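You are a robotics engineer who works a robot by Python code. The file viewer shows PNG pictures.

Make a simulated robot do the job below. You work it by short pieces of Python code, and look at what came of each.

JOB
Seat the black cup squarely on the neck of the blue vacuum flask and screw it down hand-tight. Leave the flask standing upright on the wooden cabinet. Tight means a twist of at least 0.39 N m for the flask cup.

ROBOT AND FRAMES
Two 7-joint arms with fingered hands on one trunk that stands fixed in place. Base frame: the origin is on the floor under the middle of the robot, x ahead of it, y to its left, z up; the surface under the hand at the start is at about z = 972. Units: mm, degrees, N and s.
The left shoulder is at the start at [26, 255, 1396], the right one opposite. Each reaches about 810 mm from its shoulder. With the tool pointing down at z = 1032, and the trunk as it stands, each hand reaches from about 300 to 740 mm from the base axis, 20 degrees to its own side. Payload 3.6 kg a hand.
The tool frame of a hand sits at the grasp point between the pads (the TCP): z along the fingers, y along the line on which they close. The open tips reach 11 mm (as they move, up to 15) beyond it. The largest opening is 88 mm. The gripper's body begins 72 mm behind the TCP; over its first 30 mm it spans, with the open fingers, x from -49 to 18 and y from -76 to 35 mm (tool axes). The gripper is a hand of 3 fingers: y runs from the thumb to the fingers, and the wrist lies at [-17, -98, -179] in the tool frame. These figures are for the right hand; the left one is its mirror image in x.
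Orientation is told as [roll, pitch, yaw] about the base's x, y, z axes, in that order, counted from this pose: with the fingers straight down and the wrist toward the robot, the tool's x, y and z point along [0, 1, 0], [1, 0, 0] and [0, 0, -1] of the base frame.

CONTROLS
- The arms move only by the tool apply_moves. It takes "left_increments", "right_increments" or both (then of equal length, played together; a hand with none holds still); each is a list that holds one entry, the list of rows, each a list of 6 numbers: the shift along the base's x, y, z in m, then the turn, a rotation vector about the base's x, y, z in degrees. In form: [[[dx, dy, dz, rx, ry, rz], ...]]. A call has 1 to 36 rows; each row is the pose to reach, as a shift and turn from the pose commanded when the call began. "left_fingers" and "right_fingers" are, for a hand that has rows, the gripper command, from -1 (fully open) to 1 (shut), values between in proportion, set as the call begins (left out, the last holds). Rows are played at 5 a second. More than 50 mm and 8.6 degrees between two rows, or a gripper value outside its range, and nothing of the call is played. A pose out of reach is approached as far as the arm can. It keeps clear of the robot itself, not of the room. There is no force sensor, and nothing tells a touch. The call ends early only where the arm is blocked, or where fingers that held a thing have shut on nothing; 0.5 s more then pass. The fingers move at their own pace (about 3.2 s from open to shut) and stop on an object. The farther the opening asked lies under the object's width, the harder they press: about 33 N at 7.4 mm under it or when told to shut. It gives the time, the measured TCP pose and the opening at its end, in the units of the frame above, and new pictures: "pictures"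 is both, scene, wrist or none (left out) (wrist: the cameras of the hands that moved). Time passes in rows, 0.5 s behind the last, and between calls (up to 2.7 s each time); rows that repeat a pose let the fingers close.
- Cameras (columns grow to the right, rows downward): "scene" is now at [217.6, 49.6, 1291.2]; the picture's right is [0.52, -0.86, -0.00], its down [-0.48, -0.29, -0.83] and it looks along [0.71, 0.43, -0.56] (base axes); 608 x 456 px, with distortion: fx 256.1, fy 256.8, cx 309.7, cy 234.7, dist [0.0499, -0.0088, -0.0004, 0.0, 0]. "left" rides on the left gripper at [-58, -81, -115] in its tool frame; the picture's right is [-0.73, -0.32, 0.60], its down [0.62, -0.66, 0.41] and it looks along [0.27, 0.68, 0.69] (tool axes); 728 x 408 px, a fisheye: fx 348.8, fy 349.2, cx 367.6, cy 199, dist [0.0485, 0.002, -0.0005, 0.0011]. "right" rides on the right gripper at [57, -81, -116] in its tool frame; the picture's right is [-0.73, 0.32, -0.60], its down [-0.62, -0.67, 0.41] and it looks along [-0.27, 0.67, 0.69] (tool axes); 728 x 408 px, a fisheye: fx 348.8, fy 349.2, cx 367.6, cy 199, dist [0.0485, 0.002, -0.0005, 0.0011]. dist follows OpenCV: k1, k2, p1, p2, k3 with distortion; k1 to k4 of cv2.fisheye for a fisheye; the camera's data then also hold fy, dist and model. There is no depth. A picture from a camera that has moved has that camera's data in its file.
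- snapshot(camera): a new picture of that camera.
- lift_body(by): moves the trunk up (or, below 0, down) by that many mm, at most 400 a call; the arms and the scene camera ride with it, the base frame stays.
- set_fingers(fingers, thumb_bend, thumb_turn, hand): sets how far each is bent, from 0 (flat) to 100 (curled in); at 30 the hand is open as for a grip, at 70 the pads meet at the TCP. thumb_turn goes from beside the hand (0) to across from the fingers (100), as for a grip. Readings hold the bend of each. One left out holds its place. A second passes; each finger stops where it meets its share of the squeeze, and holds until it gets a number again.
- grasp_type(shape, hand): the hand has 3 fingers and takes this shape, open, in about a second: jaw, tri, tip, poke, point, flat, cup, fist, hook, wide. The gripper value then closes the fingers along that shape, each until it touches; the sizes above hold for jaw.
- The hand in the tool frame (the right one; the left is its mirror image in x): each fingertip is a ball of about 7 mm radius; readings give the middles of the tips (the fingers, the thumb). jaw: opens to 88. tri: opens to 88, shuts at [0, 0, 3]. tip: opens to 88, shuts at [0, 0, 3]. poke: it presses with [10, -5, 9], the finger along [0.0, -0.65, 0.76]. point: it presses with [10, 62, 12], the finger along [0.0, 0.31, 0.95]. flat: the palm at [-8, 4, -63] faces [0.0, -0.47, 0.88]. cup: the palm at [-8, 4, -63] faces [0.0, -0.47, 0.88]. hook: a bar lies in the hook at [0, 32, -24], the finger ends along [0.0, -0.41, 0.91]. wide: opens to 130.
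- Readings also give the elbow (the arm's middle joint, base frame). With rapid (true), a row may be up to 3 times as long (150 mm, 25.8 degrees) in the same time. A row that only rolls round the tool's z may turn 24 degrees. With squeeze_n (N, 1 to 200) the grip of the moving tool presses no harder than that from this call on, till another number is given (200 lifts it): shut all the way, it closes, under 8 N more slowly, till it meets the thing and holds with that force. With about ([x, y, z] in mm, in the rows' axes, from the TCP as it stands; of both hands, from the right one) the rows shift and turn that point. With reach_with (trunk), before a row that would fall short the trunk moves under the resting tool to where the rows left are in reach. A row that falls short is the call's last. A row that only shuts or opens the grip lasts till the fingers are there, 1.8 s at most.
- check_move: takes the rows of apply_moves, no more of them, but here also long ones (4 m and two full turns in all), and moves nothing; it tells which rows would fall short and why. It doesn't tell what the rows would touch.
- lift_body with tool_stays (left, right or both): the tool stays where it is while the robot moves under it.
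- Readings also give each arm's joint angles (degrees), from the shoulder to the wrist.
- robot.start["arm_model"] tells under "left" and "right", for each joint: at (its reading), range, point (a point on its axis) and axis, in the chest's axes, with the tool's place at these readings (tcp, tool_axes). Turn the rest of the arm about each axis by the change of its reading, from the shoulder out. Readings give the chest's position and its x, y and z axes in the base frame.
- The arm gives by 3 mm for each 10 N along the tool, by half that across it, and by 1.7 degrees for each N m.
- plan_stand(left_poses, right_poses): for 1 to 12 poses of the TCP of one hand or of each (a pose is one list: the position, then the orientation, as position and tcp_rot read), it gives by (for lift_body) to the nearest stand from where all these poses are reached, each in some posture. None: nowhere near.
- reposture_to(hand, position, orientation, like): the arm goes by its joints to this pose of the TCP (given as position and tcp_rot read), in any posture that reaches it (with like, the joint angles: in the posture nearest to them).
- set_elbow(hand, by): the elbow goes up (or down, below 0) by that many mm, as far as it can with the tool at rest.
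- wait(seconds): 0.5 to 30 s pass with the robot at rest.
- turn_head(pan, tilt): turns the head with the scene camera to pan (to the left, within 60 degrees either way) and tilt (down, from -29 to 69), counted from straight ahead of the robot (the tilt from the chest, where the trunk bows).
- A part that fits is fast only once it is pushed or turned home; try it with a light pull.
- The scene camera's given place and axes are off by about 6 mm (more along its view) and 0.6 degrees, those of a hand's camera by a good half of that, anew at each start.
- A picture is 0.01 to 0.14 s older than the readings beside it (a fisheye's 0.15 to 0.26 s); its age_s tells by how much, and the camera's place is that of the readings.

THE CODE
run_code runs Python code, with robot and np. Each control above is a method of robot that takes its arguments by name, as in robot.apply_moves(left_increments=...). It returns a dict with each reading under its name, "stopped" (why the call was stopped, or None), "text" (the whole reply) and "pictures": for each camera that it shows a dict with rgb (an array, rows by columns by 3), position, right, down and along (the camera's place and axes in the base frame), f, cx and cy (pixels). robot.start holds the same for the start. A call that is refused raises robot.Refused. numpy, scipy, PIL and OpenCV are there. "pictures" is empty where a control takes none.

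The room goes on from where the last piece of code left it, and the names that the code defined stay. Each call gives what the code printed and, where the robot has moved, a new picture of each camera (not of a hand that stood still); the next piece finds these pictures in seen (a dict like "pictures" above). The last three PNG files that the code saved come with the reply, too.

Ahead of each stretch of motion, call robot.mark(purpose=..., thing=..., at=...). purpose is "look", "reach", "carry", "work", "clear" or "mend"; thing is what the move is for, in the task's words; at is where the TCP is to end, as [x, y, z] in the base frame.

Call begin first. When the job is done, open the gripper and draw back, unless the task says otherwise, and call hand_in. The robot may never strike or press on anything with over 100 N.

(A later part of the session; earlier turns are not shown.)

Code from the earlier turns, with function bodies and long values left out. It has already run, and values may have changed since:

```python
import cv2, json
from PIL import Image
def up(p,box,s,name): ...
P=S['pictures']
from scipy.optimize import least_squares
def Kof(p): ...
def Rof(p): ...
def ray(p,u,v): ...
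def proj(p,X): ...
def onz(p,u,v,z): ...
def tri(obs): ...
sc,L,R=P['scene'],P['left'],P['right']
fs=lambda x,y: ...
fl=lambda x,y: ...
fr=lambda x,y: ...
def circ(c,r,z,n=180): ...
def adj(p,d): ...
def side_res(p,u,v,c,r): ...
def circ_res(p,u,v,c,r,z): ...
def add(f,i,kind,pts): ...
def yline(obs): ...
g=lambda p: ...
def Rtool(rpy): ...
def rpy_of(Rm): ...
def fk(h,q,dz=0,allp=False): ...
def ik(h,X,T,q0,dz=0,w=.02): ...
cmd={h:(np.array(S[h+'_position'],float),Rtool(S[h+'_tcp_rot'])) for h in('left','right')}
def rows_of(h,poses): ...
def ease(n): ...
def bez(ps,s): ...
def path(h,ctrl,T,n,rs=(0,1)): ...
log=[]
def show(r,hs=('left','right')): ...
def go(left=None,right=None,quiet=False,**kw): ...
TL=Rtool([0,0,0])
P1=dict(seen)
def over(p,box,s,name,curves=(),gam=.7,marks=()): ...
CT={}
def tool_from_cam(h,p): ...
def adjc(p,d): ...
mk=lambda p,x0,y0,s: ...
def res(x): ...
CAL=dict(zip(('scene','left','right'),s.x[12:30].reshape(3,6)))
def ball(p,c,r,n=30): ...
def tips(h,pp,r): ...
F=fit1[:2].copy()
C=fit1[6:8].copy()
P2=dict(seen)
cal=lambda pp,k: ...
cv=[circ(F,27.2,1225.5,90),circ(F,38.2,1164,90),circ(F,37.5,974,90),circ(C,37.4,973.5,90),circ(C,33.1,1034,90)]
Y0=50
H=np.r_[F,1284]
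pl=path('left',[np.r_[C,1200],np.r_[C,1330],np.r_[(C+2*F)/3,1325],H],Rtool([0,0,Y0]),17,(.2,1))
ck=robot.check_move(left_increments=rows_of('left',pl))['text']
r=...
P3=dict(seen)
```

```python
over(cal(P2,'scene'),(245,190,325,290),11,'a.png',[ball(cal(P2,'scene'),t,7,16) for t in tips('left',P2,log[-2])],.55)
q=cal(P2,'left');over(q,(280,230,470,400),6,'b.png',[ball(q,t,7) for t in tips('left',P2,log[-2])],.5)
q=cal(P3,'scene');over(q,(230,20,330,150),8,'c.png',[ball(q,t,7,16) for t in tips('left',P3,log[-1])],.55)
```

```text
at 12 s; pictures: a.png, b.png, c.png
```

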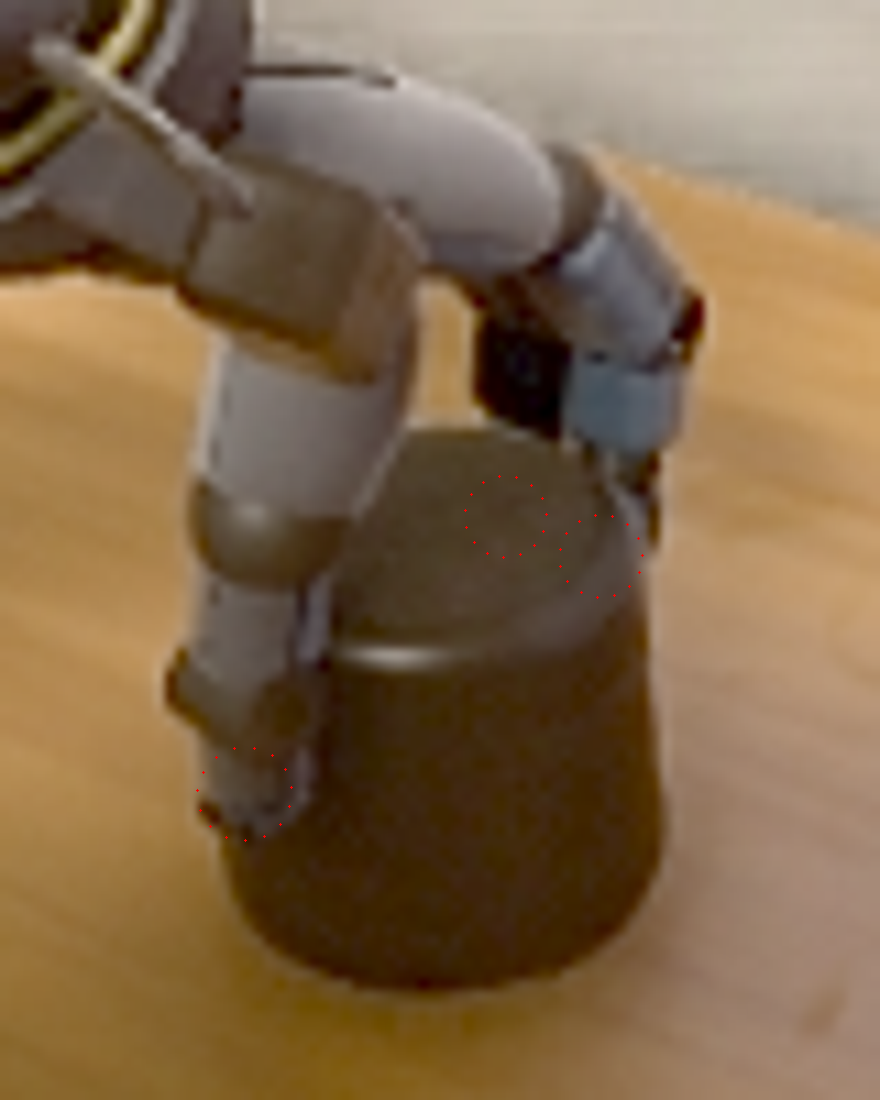

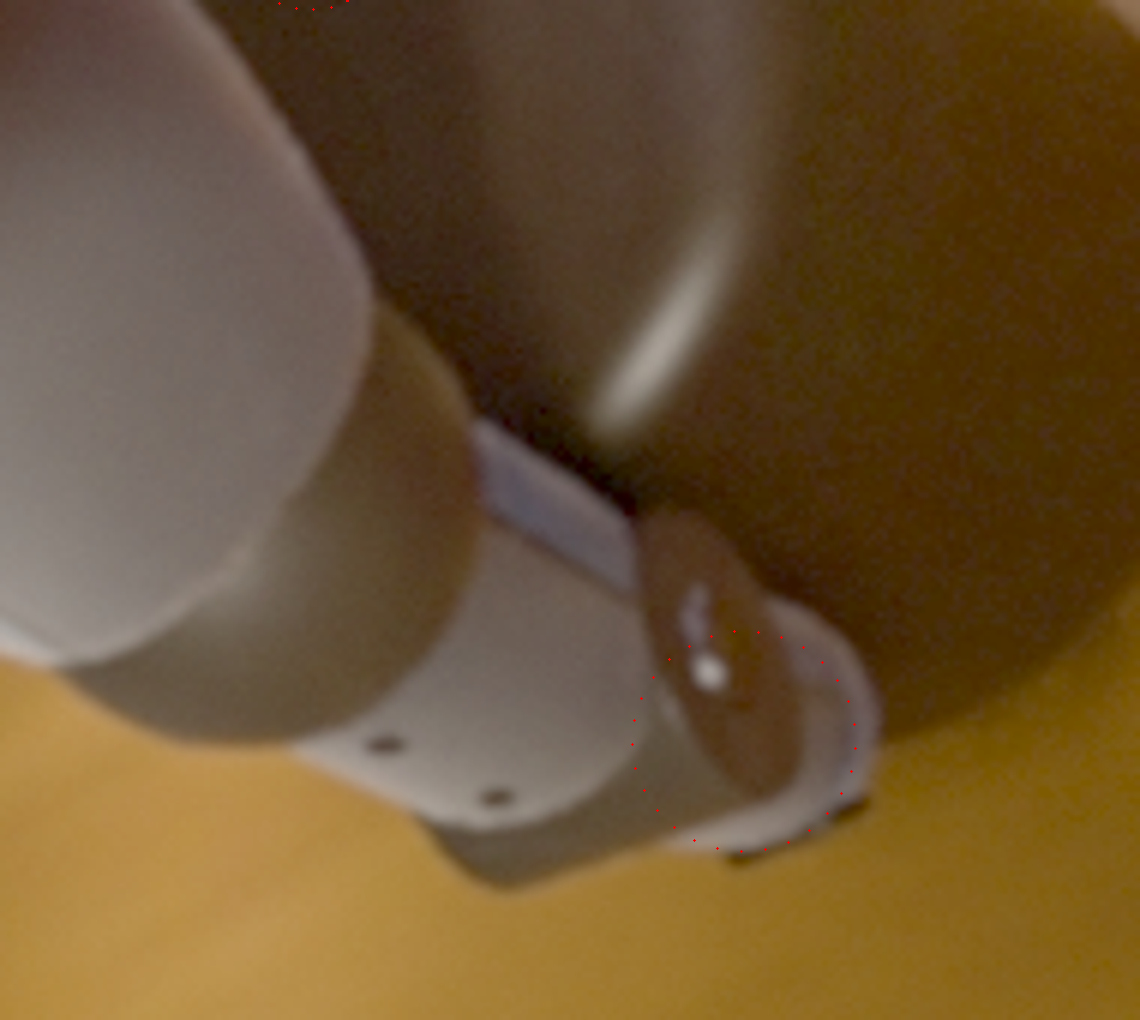

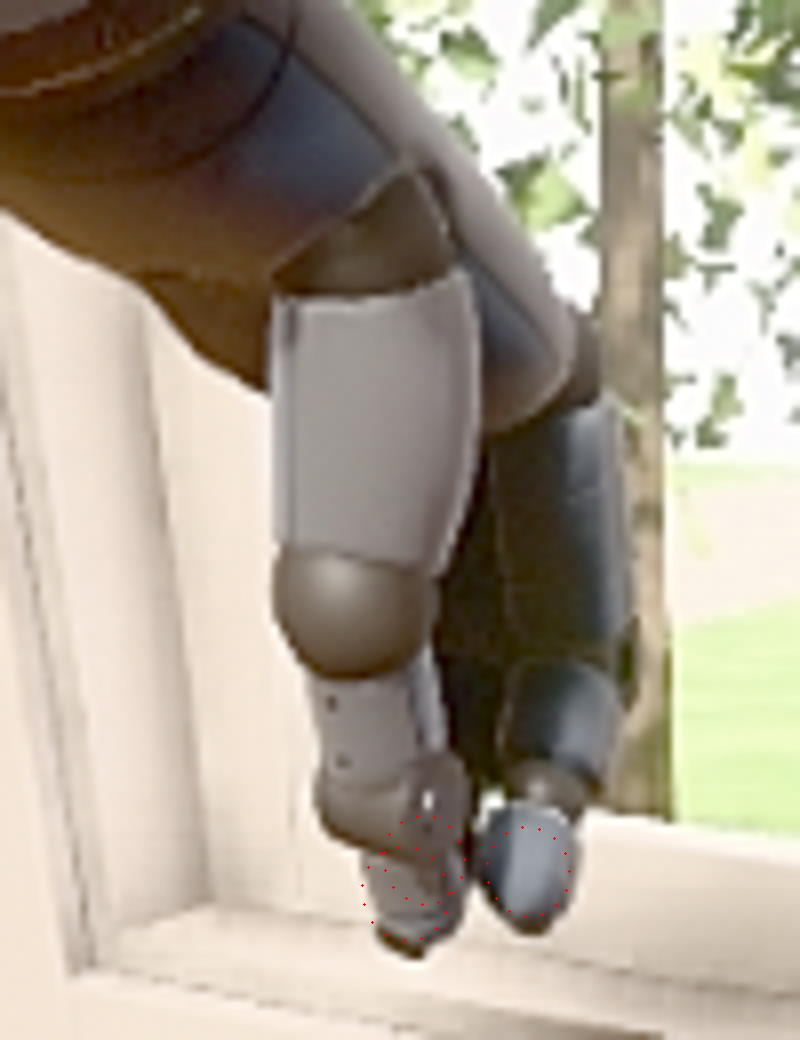

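```python
def intool(h,pp,X): 
    X0,T=tool_from_cam(h,pp[h]); return T.T@(X-X0)
def side_view(h,pp,xp,name,cam=None,extra=None):
    X0,T=tool_from_cam(h,pp[h]); q=cal(pp,cam or h)
    yy,zz=np.meshgrid(np.arange(-80,80,1/6),np.arange(-90,30,1/6))
    W=X0+np.c_[np.full(yy.size,xp),yy.ravel(),zz.ravel()]@T.T
    uv=proj(q,W).reshape(yy.shape+(2,)).astype(np.float32)
    im=cv2.remap((255*(q['rgb']/255.)**.55).astype(np.uint8),uv[...,0],uv[...,1],cv2.INTER_CUBIC)
    for y in range(-80,80,10): cv2.line(im,((y+80)*6,0),((y+80)*6,720),(0,255,0) if y==0 else (255,255,255),1); cv2.putText(im,str(y),((y+80)*6,12),0,.4,(255,0,0))
    for z in range(-90,30,10): cv2.line(im,(0,(z+90)*6),(960,(z+90)*6),(0,255,0) if z==0 else (255,255,255),1); cv2.putText(im,str(z),(0,(z+90)*6),0,.4,(255,0,0))
    Image.fromarray(im).save(name)
qs,ql=cal(P2,'scene'),cal(P2,'left')
a=mk(qs,245,190,11);b=mk(ql,280,230,6);c=mk(ql,260,130,4)
for n,o in dict(ipface=[a(288,725),b(712,655)],mcp=[a(268,520),b(265,520)],dip=[a(630,470),c(335,180)],mid=[a(622,410),c(255,135)]).items():
    X,e=tri(o);print(n,intool('left',P2,X),e)
# right thumb from three views
a=mk(cal(P3,'left'),460,0,4);b=mk(cal(P3,'right'),80,0,2);c=mk(cal(P2,'scene'),240,90,5)
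for n,o in dict(ipface=[a(504,490),b(502,680),c(738,551)],mcp=[a(638,393),b(655,635),c(845,575)],nail=[a(440,610),b(472,753),c(665,582)]).items():
    X,e=tri(o);print('R',n,intool('right',P3,X),e)
side_view('left',P2,0,'a.png');side_view('left',P1,-10,'b.png');side_view('left',P2,-10,'c.png')
def fitcup(ob,c0):
    def f(c): return [circ_res(p,u,v,c,*((37.4,973.5) if k=='cb' else (33.1,1034))) for k,(p,u,v) in ob]
    s=least_squares(f,c0);return s.x,s.fun
a=mk(cal(P3,'left'),420,290,7)
print(fitcup([('ct',a(*t)) for t in[(143,440),(180,300),(280,195),(410,150),(200,620),(330,703)]]+[('cb',a(*t)) for t in[(690,240),(790,430),(750,590),(650,680)]],C))
```

```text
ipface [ -8.74 -42.07 -15.1 ] [array([-0.41, -0.05]), array([ 1.08, -1.64])]
mcp [ -9.23 -41.03 -50.76] [array([0.  , 0.01]), array([-0.05,  0.08])]
dip [-11.45  45.29  -9.45] [array([-0.25,  0.53]), array([-1.26, -1.77])]
mid [ -9.14  47.48 -20.18] [array([-0.05,  0.18]), array([-0.49, -0.49])]
R ipface [  8.84 -42.67 -16.78] [array([0.63, 0.06]), array([ 1.27, -0.76]), array([-0.45, -0.21])]
R mcp [  3.21 -35.74 -45.87] [array([0.84, 0.47]), array([ 3.23, -1.86]), array([-0.79, -0.47])]
R nail [ -1.2  -50.88   3.58] [array([ 0.63, -0.44]), array([ 0.67, -0.49]), array([-0.52, -0.04])]
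(array([491.15, 297.28]), array([-0.18, -0.03,  0.39,  1.99,  0.72,  1.04, -0.37,  0.15,  0.64,
        0.26]))
at 12 s; pictures: a.png, b.png, c.png
```

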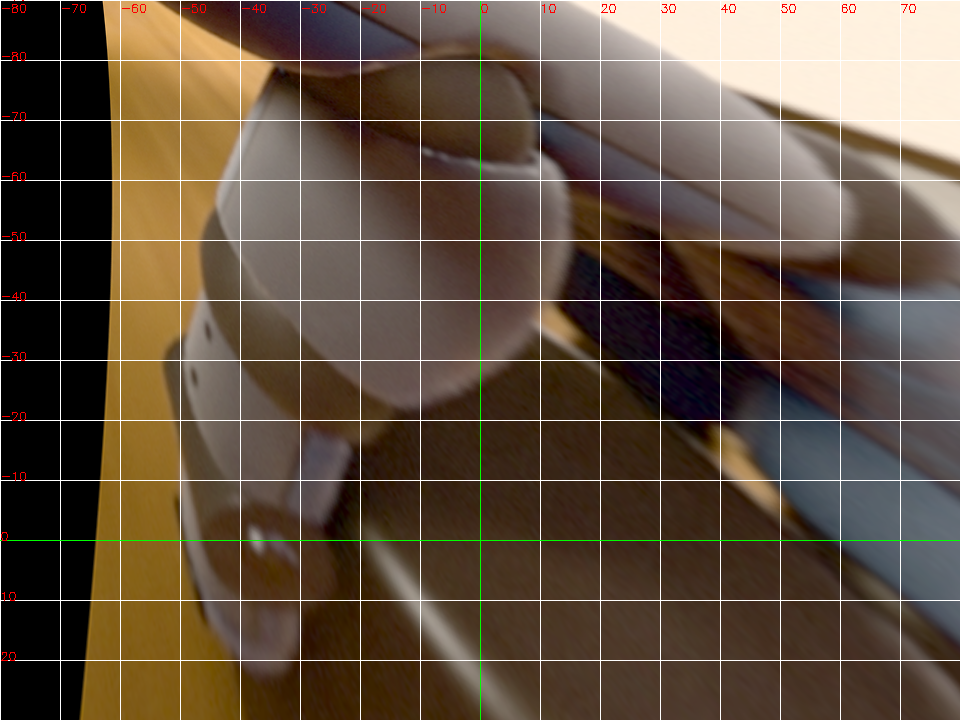

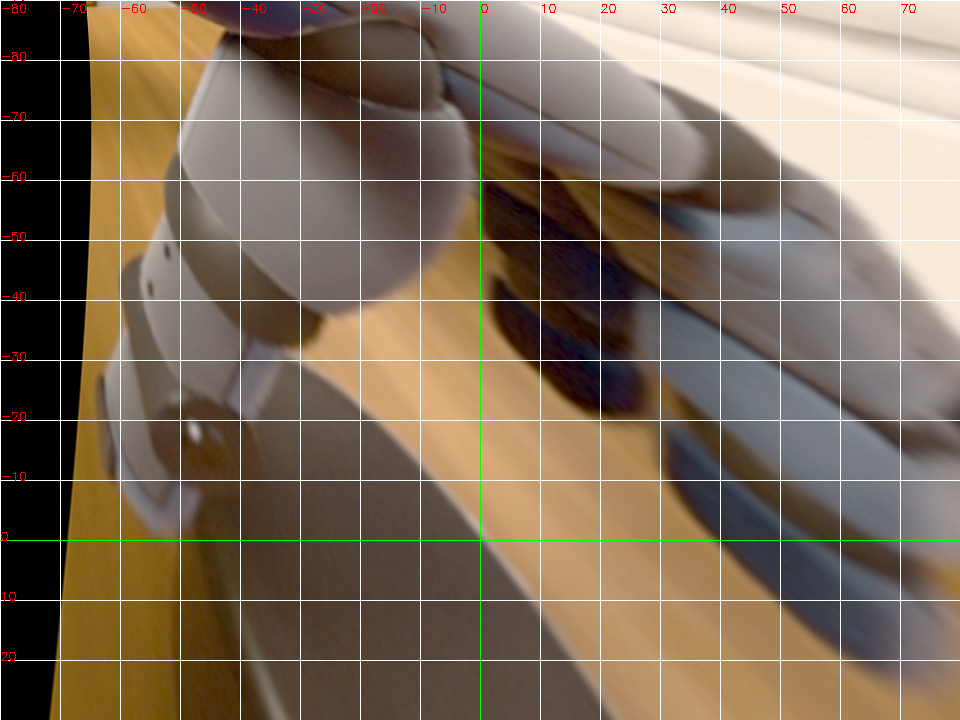

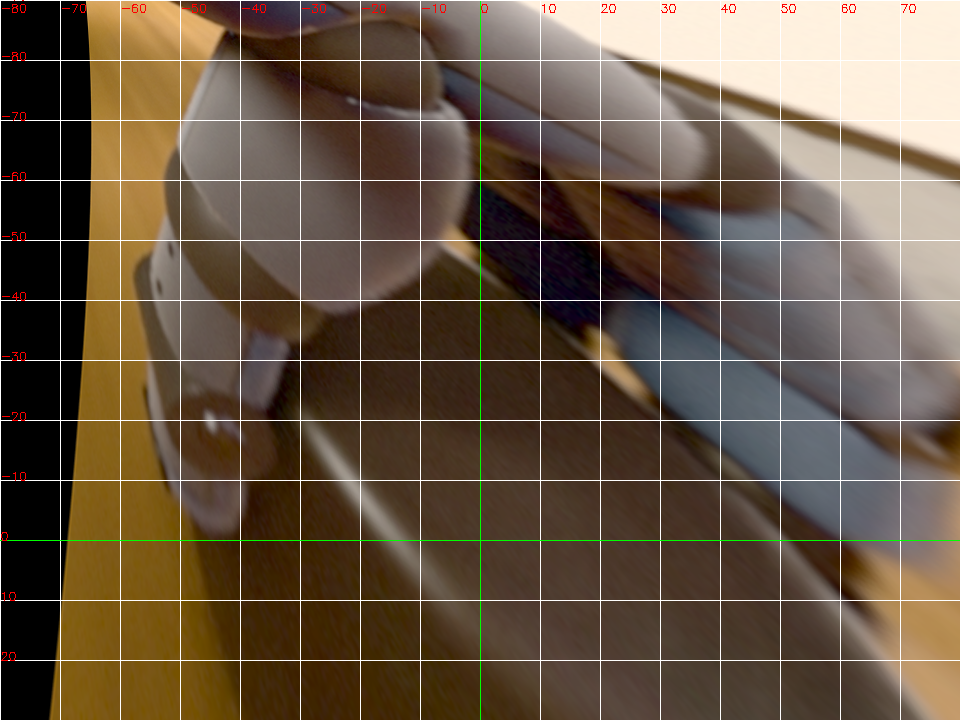

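```python
ims=[]
for h,pp,rr,box in(('left',P2,log[-2],(230,95,390,235)),('right',P3,log[-1],(345,95,505,235))):
    q=cal(pp,h);over(q,box,5,'t.png',[ball(q,t,7) for t in tips(h,pp,rr)],.5); im=Image.open('t.png').copy()
    ims.append(np.array(im)[:,::-1] if h=='right' else np.array(im))
import os;os.remove('t.png')
Image.fromarray(np.hstack(ims)).save('a.png')
def prof(p,u,v,c):
    d=ray(p,u,v); n=np.array([-d[1],d[0]]);n/=np.linalg.norm(n); w=c-p['position'][:2]; t=(w@d[:2])/(d[:2]@d[:2]); return round(abs(n@w),1),round(p['position'][2]+t*d[2],1)
c=mk(cal(P2,'left'),260,130,4)
print([prof(*c(*t),C) for t in[(560,212),(600,243),(650,281),(700,320),(740,350),(780,374)]])
a=mk(adjc(sc,CAL['scene']),255,220,14)
print([prof(*a(*t),C) for t in[(670,290),(683,400),(692,530),(706,620)]],[prof(*a(*t),C) for t in[(122,320),(127,440),(137,560),(138,660)]])
print(robot.snapshot(camera='left')['text'])
```

```text
[(np.float64(34.3), np.float64(1032.6)), (np.float64(34.4), np.float64(1025.2)), (np.float64(34.8), np.float64(1015.3)), (np.float64(35.1), np.float64(1004.2)), (np.float64(35.5), np.float64(994.5)), (np.float64(36.5), np.float64(985.1))]
[(np.float64(33.6), np.float64(1031.0)), (np.float64(35.0), np.float64(1013.9)), (np.float64(35.8), np.float64(992.8)), (np.float64(37.5), np.float64(977.5))] [(np.float64(33.7), np.float64(1032.7)), (np.float64(35.0), np.float64(1014.5)), (np.float64(35.6), np.float64(995.4)), (np.float64(37.1), np.float64(979.0))]
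taken
at 12 s; pictures: a.png
```

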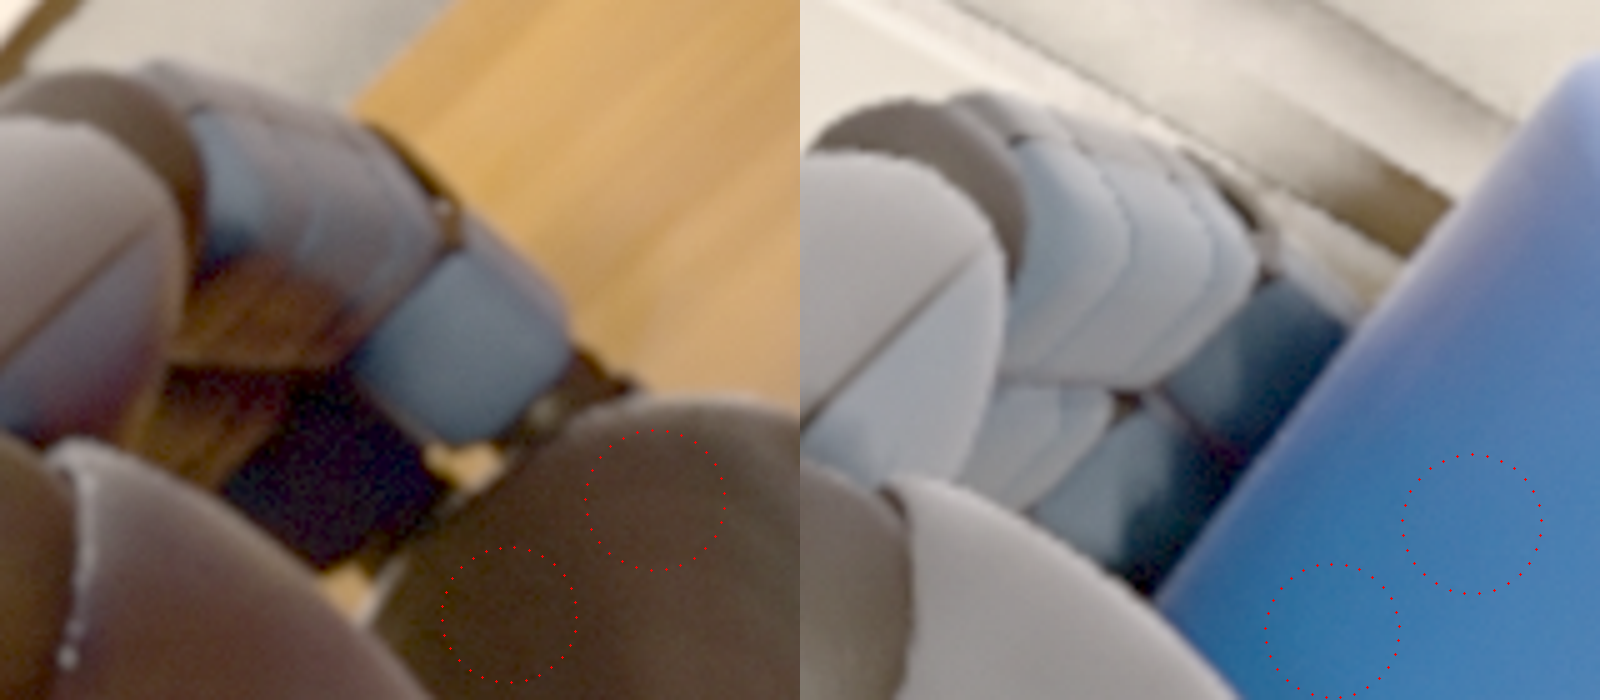

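```python
C=np.array([491.2,297.3])
robot.mark(purpose='mend',thing='black cup',at=[489.5,297.3,1025.])
r=go(path('left',[np.r_[C+[-1.5,0],1150],np.r_[C+[-1.5,0],1062]],TL,13),left_fingers=-1)
```

```text
t 14.9 stopped None
left [489.7, 298.5, 1060.4] [0.2, 0.1, 0.1] gap 87.9 [30.0, 30.0, 97.0] [[-10.3, 50.9, 4.1], [10.0, 51.4, 3.9], [0.3, -51.5, 1.3]] [30.9, 49.5, -40.4, 108.4, 31.7, -69.8, 43.2]
right [616.3, 135.7, 1104.0] [77.9, 0.2, -13.0] gap 69.4 [42.0, 34.0, 98.0] [[10.2, 38.2, 4.0], [-10.0, 37.8, 3.8], [-0.4, -44.6, 2.3]] [45.2, -8.8, -48.9, 44.0, -148.3, 2.1, -101.7]
at 15 s; pictures: scene, left
```

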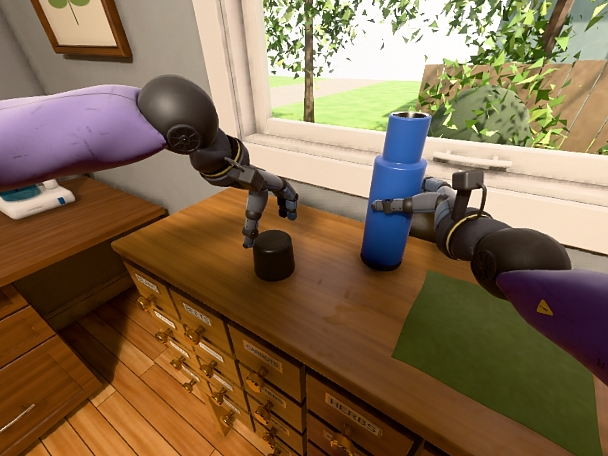

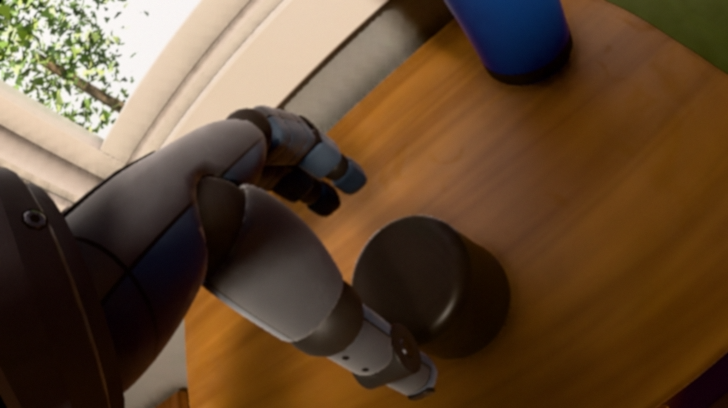

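```python
P4=dict(seen)
print(tool_from_cam('left',P4['left'])[0],cmd['left'][0])
cv=[circ(F,27.2,1225.5,90),circ(F,38.2,1164,90),circ(F,37.5,974,90),circ(C,37.4,973.5,90),circ(C,33.1,1034,90)]
over(cal(P4,'left'),(320,190,530,400),5,'a.png',cv,.5)
q=cal(P4,'scene');over(q,(225,180,325,290),9,'b.png',cv+[ball(q,t,7,16) for t in tips('left',P4,r)],.55)
```

```text
[ 489.2   297.28 1061.77] [ 489.7  297.3 1062. ]
at 15 s; pictures: a.png, b.png
```

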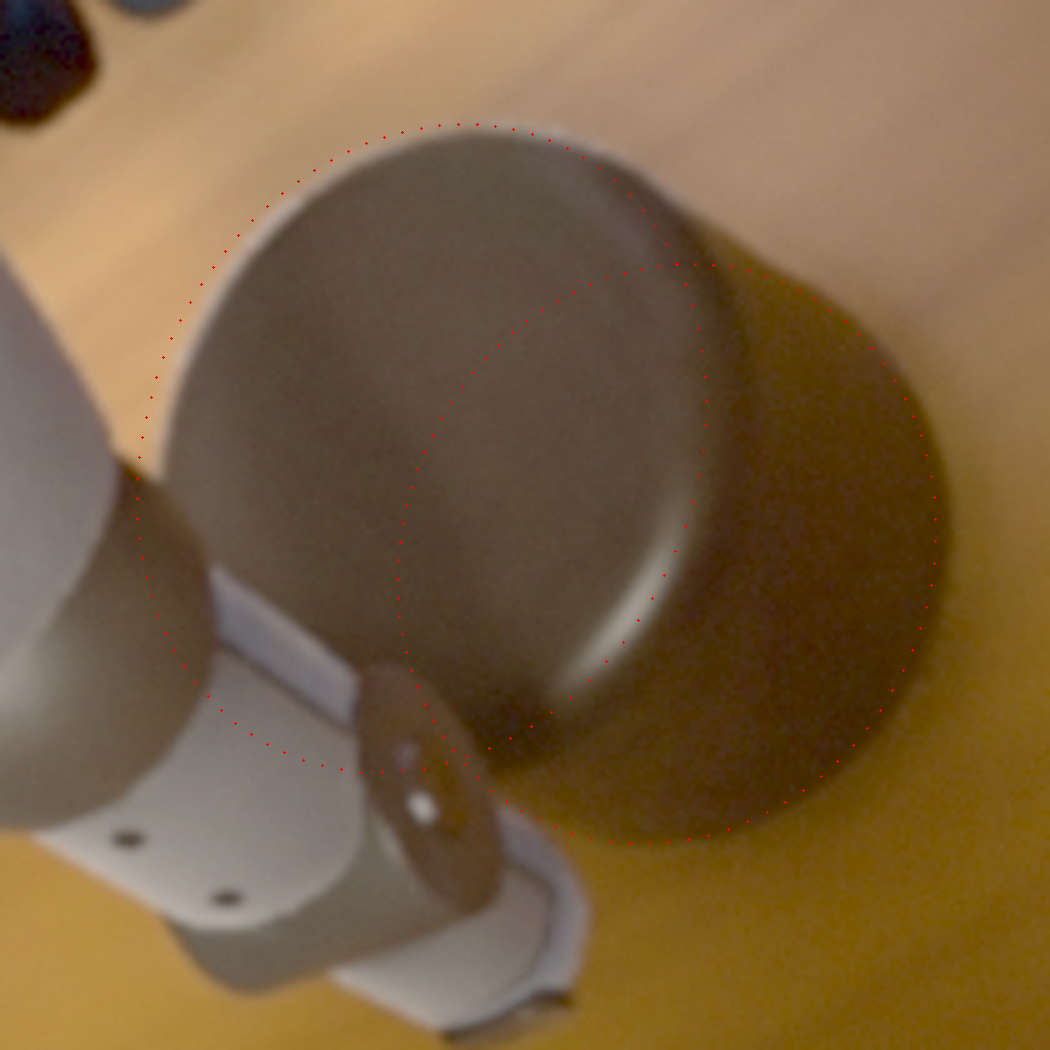

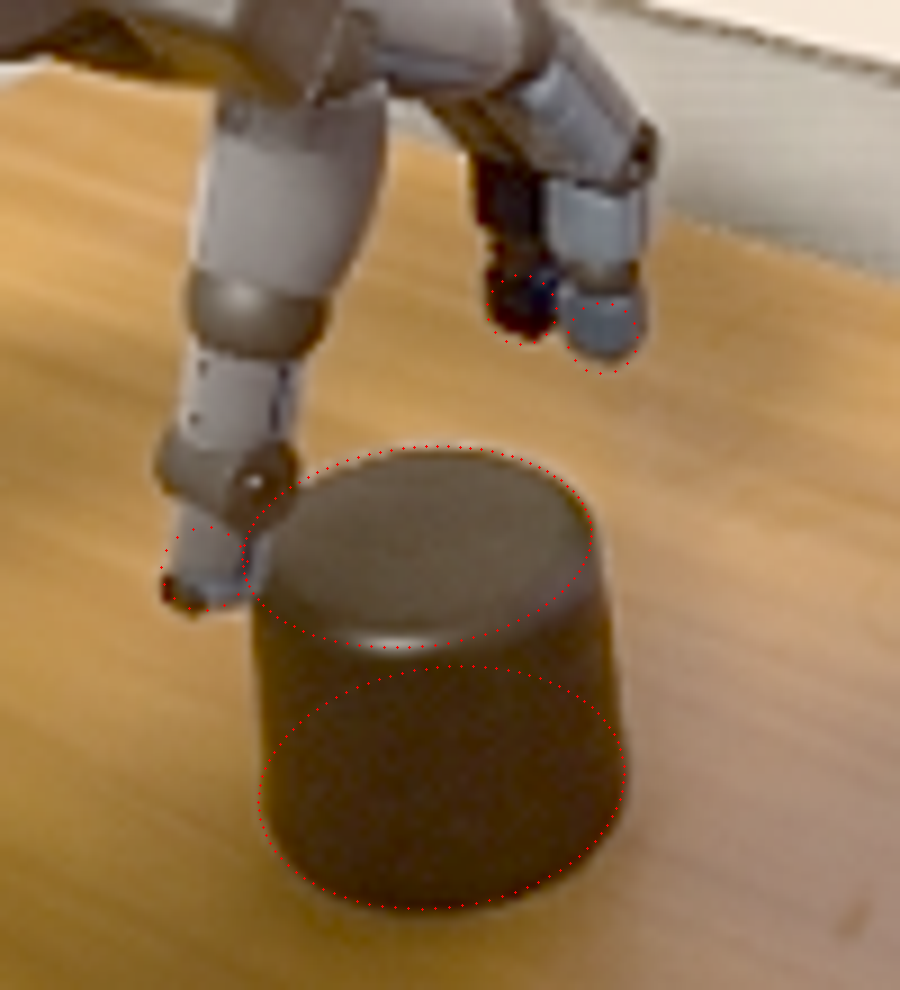

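```python
C=np.array([490.7,295.5])
r=go(path('left',[np.r_[489,295.3,1025]],TL,4))
r=go([cmd['left']],left_fingers=1,squeeze_n=10)
print(r['text'])
```

```text
t 16.1 stopped None
left [488.2, 297.0, 1022.3] [0.2, 0.1, 0.1] gap 87.9 [30.0, 30.0, 97.0] [[-10.3, 50.9, 4.1], [10.0, 51.4, 3.9], [0.3, -51.5, 1.3]] [27.8, 47.5, -41.7, 104.5, 27.8, -64.9, 43.4]
right [616.4, 135.7, 1104.0] [77.9, 0.2, -13.0] gap 69.3 [42.0, 34.0, 99.0] [[10.2, 38.2, 4.0], [-10.0, 37.8, 3.8], [-0.4, -44.6, 2.3]] [45.2, -8.9, -48.8, 43.9, -148.3, 2.1, -101.7]
t 17.6 stopped None
left [488.2, 297.0, 1022.2] [0.2, 0.1, 0.1] gap 67.3 [39.0, 40.0, 99.0] [[-10.0, 42.2, 3.6], [10.3, 42.2, 2.8], [-0.1, -40.2, 2.4]] [27.8, 47.5, -41.7, 104.5, 27.8, -64.9, 43.4]
right [616.4, 135.7, 1104.0] [77.9, 0.2, -13.0] gap 69.3 [42.0, 34.0, 99.0] [[10.2, 38.2, 4.0], [-10.0, 37.8, 3.8], [-0.4, -44.6, 2.3]] [45.2, -8.9, -48.9, 44.0, -148.3, 2.1, -101.7]
t: 17.6
left_position: [488.2, 297.0, 1022.2]
left_tcp_rot: [0.2, 0.1, 0.1]
left_finger_gap: 67.3
left_shape: jaw
left_bend: [39.0, 40.0, 99.0]
left_fingertips: [[-10.0, 42.2, 3.6], [10.3, 42.2, 2.8], [-0.1, -40.2, 2.4]]
left_joint angles: [27.8, 47.5, -41.7, 104.5, 27.8, -64.9, 43.4]
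left_elbow: [144.8, 473.0, 1205.4]
right_position: [616.4, 135.7, 1104.0]
right_tcp_rot: [77.9, 0.2, -13.0]
right_finger_gap: 69.3
right_shape: wide
right_bend: [42.0, 34.0, 99.0]
right_fingertips: [[10.2, 38.2, 4.0], [-10.0, 37.8, 3.8], [-0.4, -44.6, 2.3]]
right_joint angles: [45.2, -8.9, -48.9, 44.0, -148.3, 2.1, -101.7]
right_elbow: [250.5, -184.4, 1191.4]
left joints allow a turn about the tool's z of: [190.0, -80.0]
trunk travel left (down, up): [-538.0, 219.0]
chest position: [9.0, 1.5, 1396.8]
chest axes: [[0.9999, 0.0, -0.0173], [0.0, 1.0, -0.0011], [0.0173, 0.0011, 0.9998]]
head pan, tilt: [31.1, 33.7]
at 18 s; pictures: scene, left
```

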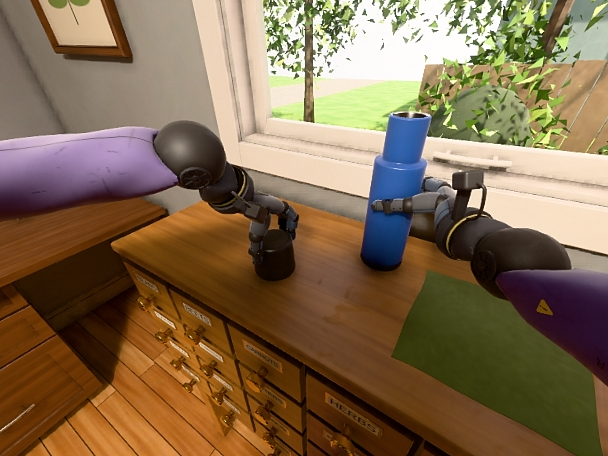

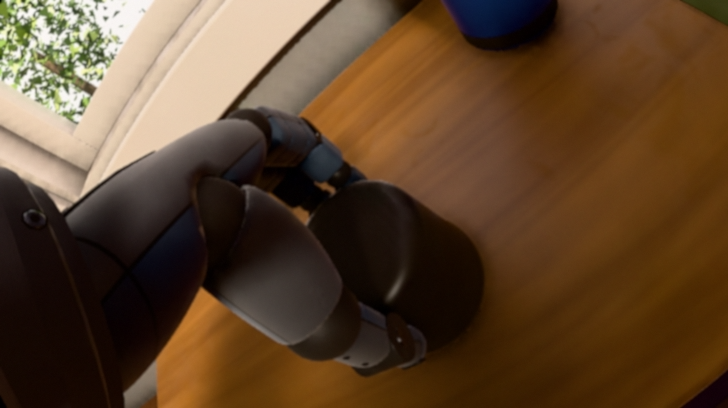

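```python
P5=dict(seen)
robot.mark(purpose='carry',thing='black cup',at=list(map(float,np.r_[F,1290])))
r=go(path('left',[cmd['left'][0]+[0,0,14]],TL,4),pictures='wrist')
P6a=r['pictures']
```

```text
t 18.7 stopped None
left [488.7, 296.7, 1039.0] [0.2, 0.0, 0.1] gap 67.0 [39.0, 40.0, 99.0] [[-10.0, 42.2, 3.6], [10.3, 42.2, 2.8], [-0.1, -40.2, 2.4]] [28.7, 48.4, -40.9, 106.4, 29.2, -67.0, 43.4]
right [616.5, 135.7, 1104.1] [77.9, 0.2, -12.9] gap 76.1 [42.0, 33.0, 99.0] [[10.2, 38.2, 4.0], [-10.0, 37.8, 3.8], [-0.4, -44.6, 2.3]] [45.2, -8.8, -48.9, 44.0, -148.3, 2.1, -101.7]
at 19 s; pictures: scene, right, left
```

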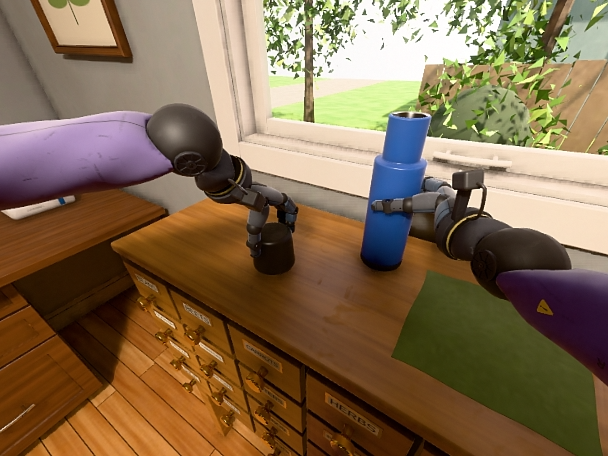

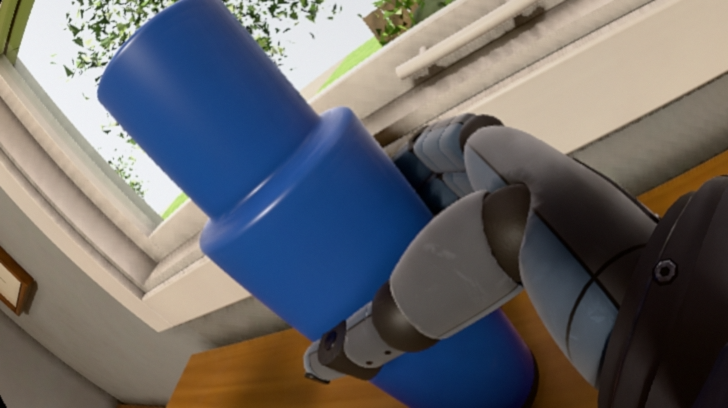

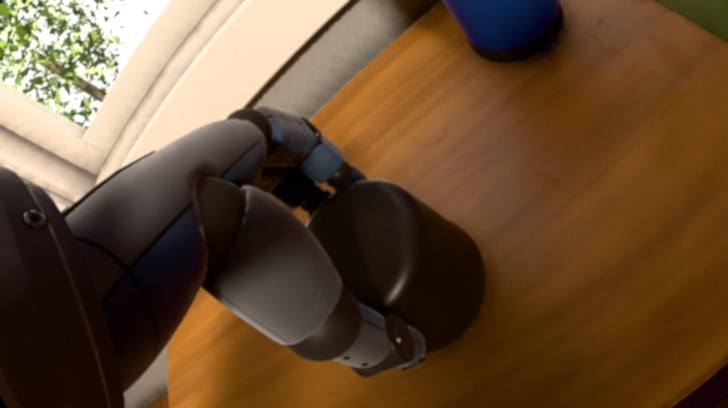

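```python
P6=dict(seen)
from scipy.ndimage import map_coordinates, gaussian_filter
def edge(p,u,v,n,w=6):
    n=np.array(n,float);n/=np.linalg.norm(n);t=np.array([-n[1],n[0]]);ss=np.arange(-w,w+.01,.25)
    im=p['rgb'].astype(float); pr=0
    for k in(-2,-1,0,1,2): pr=pr+np.array([map_coordinates(im[...,c],[v+ss*n[1]+k*t[1],u+ss*n[0]+k*t[0]],order=1) for c in range(3)])/5
    g=np.linalg.norm(gaussian_filter(pr,(0,2.5),order=(0,1),mode='nearest'),axis=0); i=g.argmax(); m=(g>g[i]*.6)&(abs(ss-ss[i])<2.1)
    return float((ss[m]*(g[m]-g[i]*.6)).sum()/(g[m]-g[i]*.6).sum()),g[i]*4
cupE=[(484,280,(1,0)),(465,234,(1,-1)),(465,331,(1,1)),(440,349,(.3,1)),(430,208,(.6,-.8)),(378,181,(0,-1)),(310,219,(-1,-.5))]
flE=[(140,145,(-1,1)),(200,205,(-1,1)),(300,93,(1,-1)),(250,286,(-.6,.8)),(290,320,(-.6,.8)),(400,395,(-.6,.8)),(520,337,(1,-.7)),(340,107,(0,-1))]
def ed(p,E): return np.array([edge(p,*e)[0] for e in E])
for pp in(P5,P6a,P6): print('cup',ed(pp['left'],cupE))
for pp in(P2,P3,P6): print('flask',ed(pp['right'],flE))
scE=[(386,130,(-1,0)),(427,135,(1,0)),(372,180,(-1,0)),(363,240,(-1,0)),(404,250,(1,0)),(381,270,(0,1)),(410,111,(0,-1))]
for pp in(P,P1,P2,P3,P4,P5,P6): print('scene',np.array([edge(pp['scene'],*e,w=3)[0] for e in scE]))
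```

```text
cup [-0.08  0.43 -1.06 -1.26 -1.16 -0.79 -0.19]
cup [ 0.98  1.72  0.07 -0.01  0.4   0.1  -1.05]
cup [ 1.12  1.76  0.07 -0.02  0.4   0.13 -1.05]
flask [-2.2  -0.71  1.72  2.56  1.63  3.8   1.81  2.74]
flask [ 0.18  1.32 -0.03  4.28  3.28  4.49  1.33  1.33]
flask [ 1.33  2.36 -0.72  5.02  4.1   4.93  0.7   0.18]
scene [-0.36 -1.73  0.89  0.53 -0.53  0.42  1.2 ]
scene [-0.13 -1.82  1.04  0.61 -0.62  0.38  1.22]
scene [-0.51 -1.49  0.82  0.54 -0.39  0.59  0.16]
scene [-0.1  -1.34  1.22  0.65 -0.52  0.74  0.14]
scene [-0.53 -0.07  0.79  0.49 -0.34  0.68  0.39]
scene [-0.43 -1.06  0.91  0.56 -0.4   0.69  0.38]
scene [-0.17 -1.31  1.11  0.62 -0.46  0.71  0.15]
at 19 s; pictures: none, as the robot has not moved
```

```python
H=np.r_[F+[-1.5,-1.5],1290]
X0=cmd['left'][0]
pl=path('left',[np.r_[X0[:2],1190],np.r_[X0[:2],1325],np.r_[(C+2*F)/3,1330],H],Rtool([0,0,Y0]),22,(.15,1))
ck=robot.check_move(left_increments=rows_of('left',pl))['text'];print(ck)
if ck.startswith('every'): r=go(pl)
```

```text
every row is in reach
left fingertips at the last pose, as now bent (base frame): [[650.0, 161.0, 1287.0], [635.0, 174.0, 1287.0], [590.0, 105.0, 1287.0]]
t 24.3 stopped None
left [616.2, 133.6, 1290.4] [0.0, -0.3, 50.0] gap 65.1 [39.0, 42.0, 98.0] [[-10.0, 42.2, 3.6], [10.3, 42.2, 2.8], [0.2, -40.1, 2.2]] [92.3, 8.3, -76.2, 60.4, 45.7, -107.2, 91.3]
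right [616.7, 135.5, 1104.1] [77.8, 0.2, -12.8] gap 76.0 [42.0, 33.0, 99.0] [[10.2, 38.2, 4.0], [-10.0, 37.8, 3.8], [-0.2, -45.8, 1.9]] [44.8, -9.0, -47.8, 44.9, -146.9, 2.9, -104.3]
at 24 s; pictures: scene, left
```

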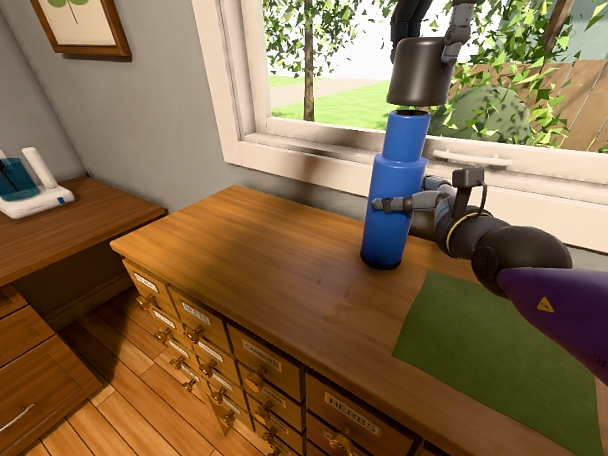

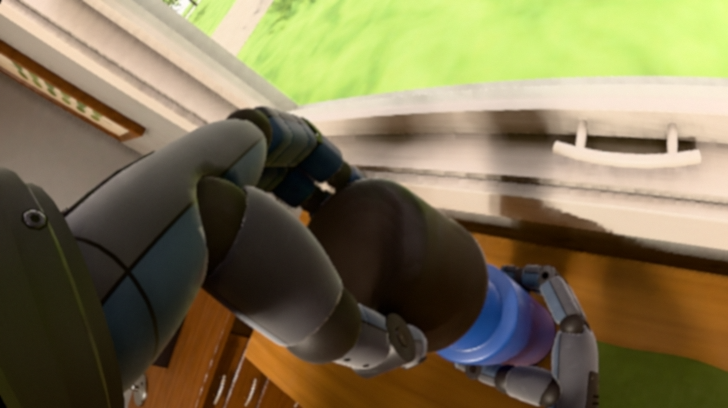

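```python
P7=dict(seen);P7['right']=robot.snapshot(camera='right')['pictures']['right']
print('cup',ed(P7['left'],cupE));print('flask',ed(P7['right'],flE))
print(P7['scene']['position'],P['scene']['position'],P7['scene']['along'],r['chest position'])
cv=[circ(F,27.2,1225.5,60),circ(F,38.2,1164,60),circ(F,37.5,974,60),circ(F,37.4,1240.5,60),circ(F,33.1,1301,60)]
over(cal(P7,'scene'),(360,20,480,180),7,'a.png',cv,.7)
over(cal(P7,'right'),(0,0,400,280),3,'b.png',cv,.7)
over(cal(P7,'left'),(300,160,580,400),4,'c.png',cv,.6)
```

```text
cup [3.36 4.73 1.37 0.32 2.3  1.89 0.19]
flask [ 1.35  2.69 -1.    4.85  4.55  5.03  0.71  1.41]
[ 218.2   49.  1289.9] [ 217.6   49.6 1291.2] [ 0.71  0.43 -0.56] [10.1, -0.3, 1393.9]
at 24 s; pictures: a.png, b.png, c.png
```

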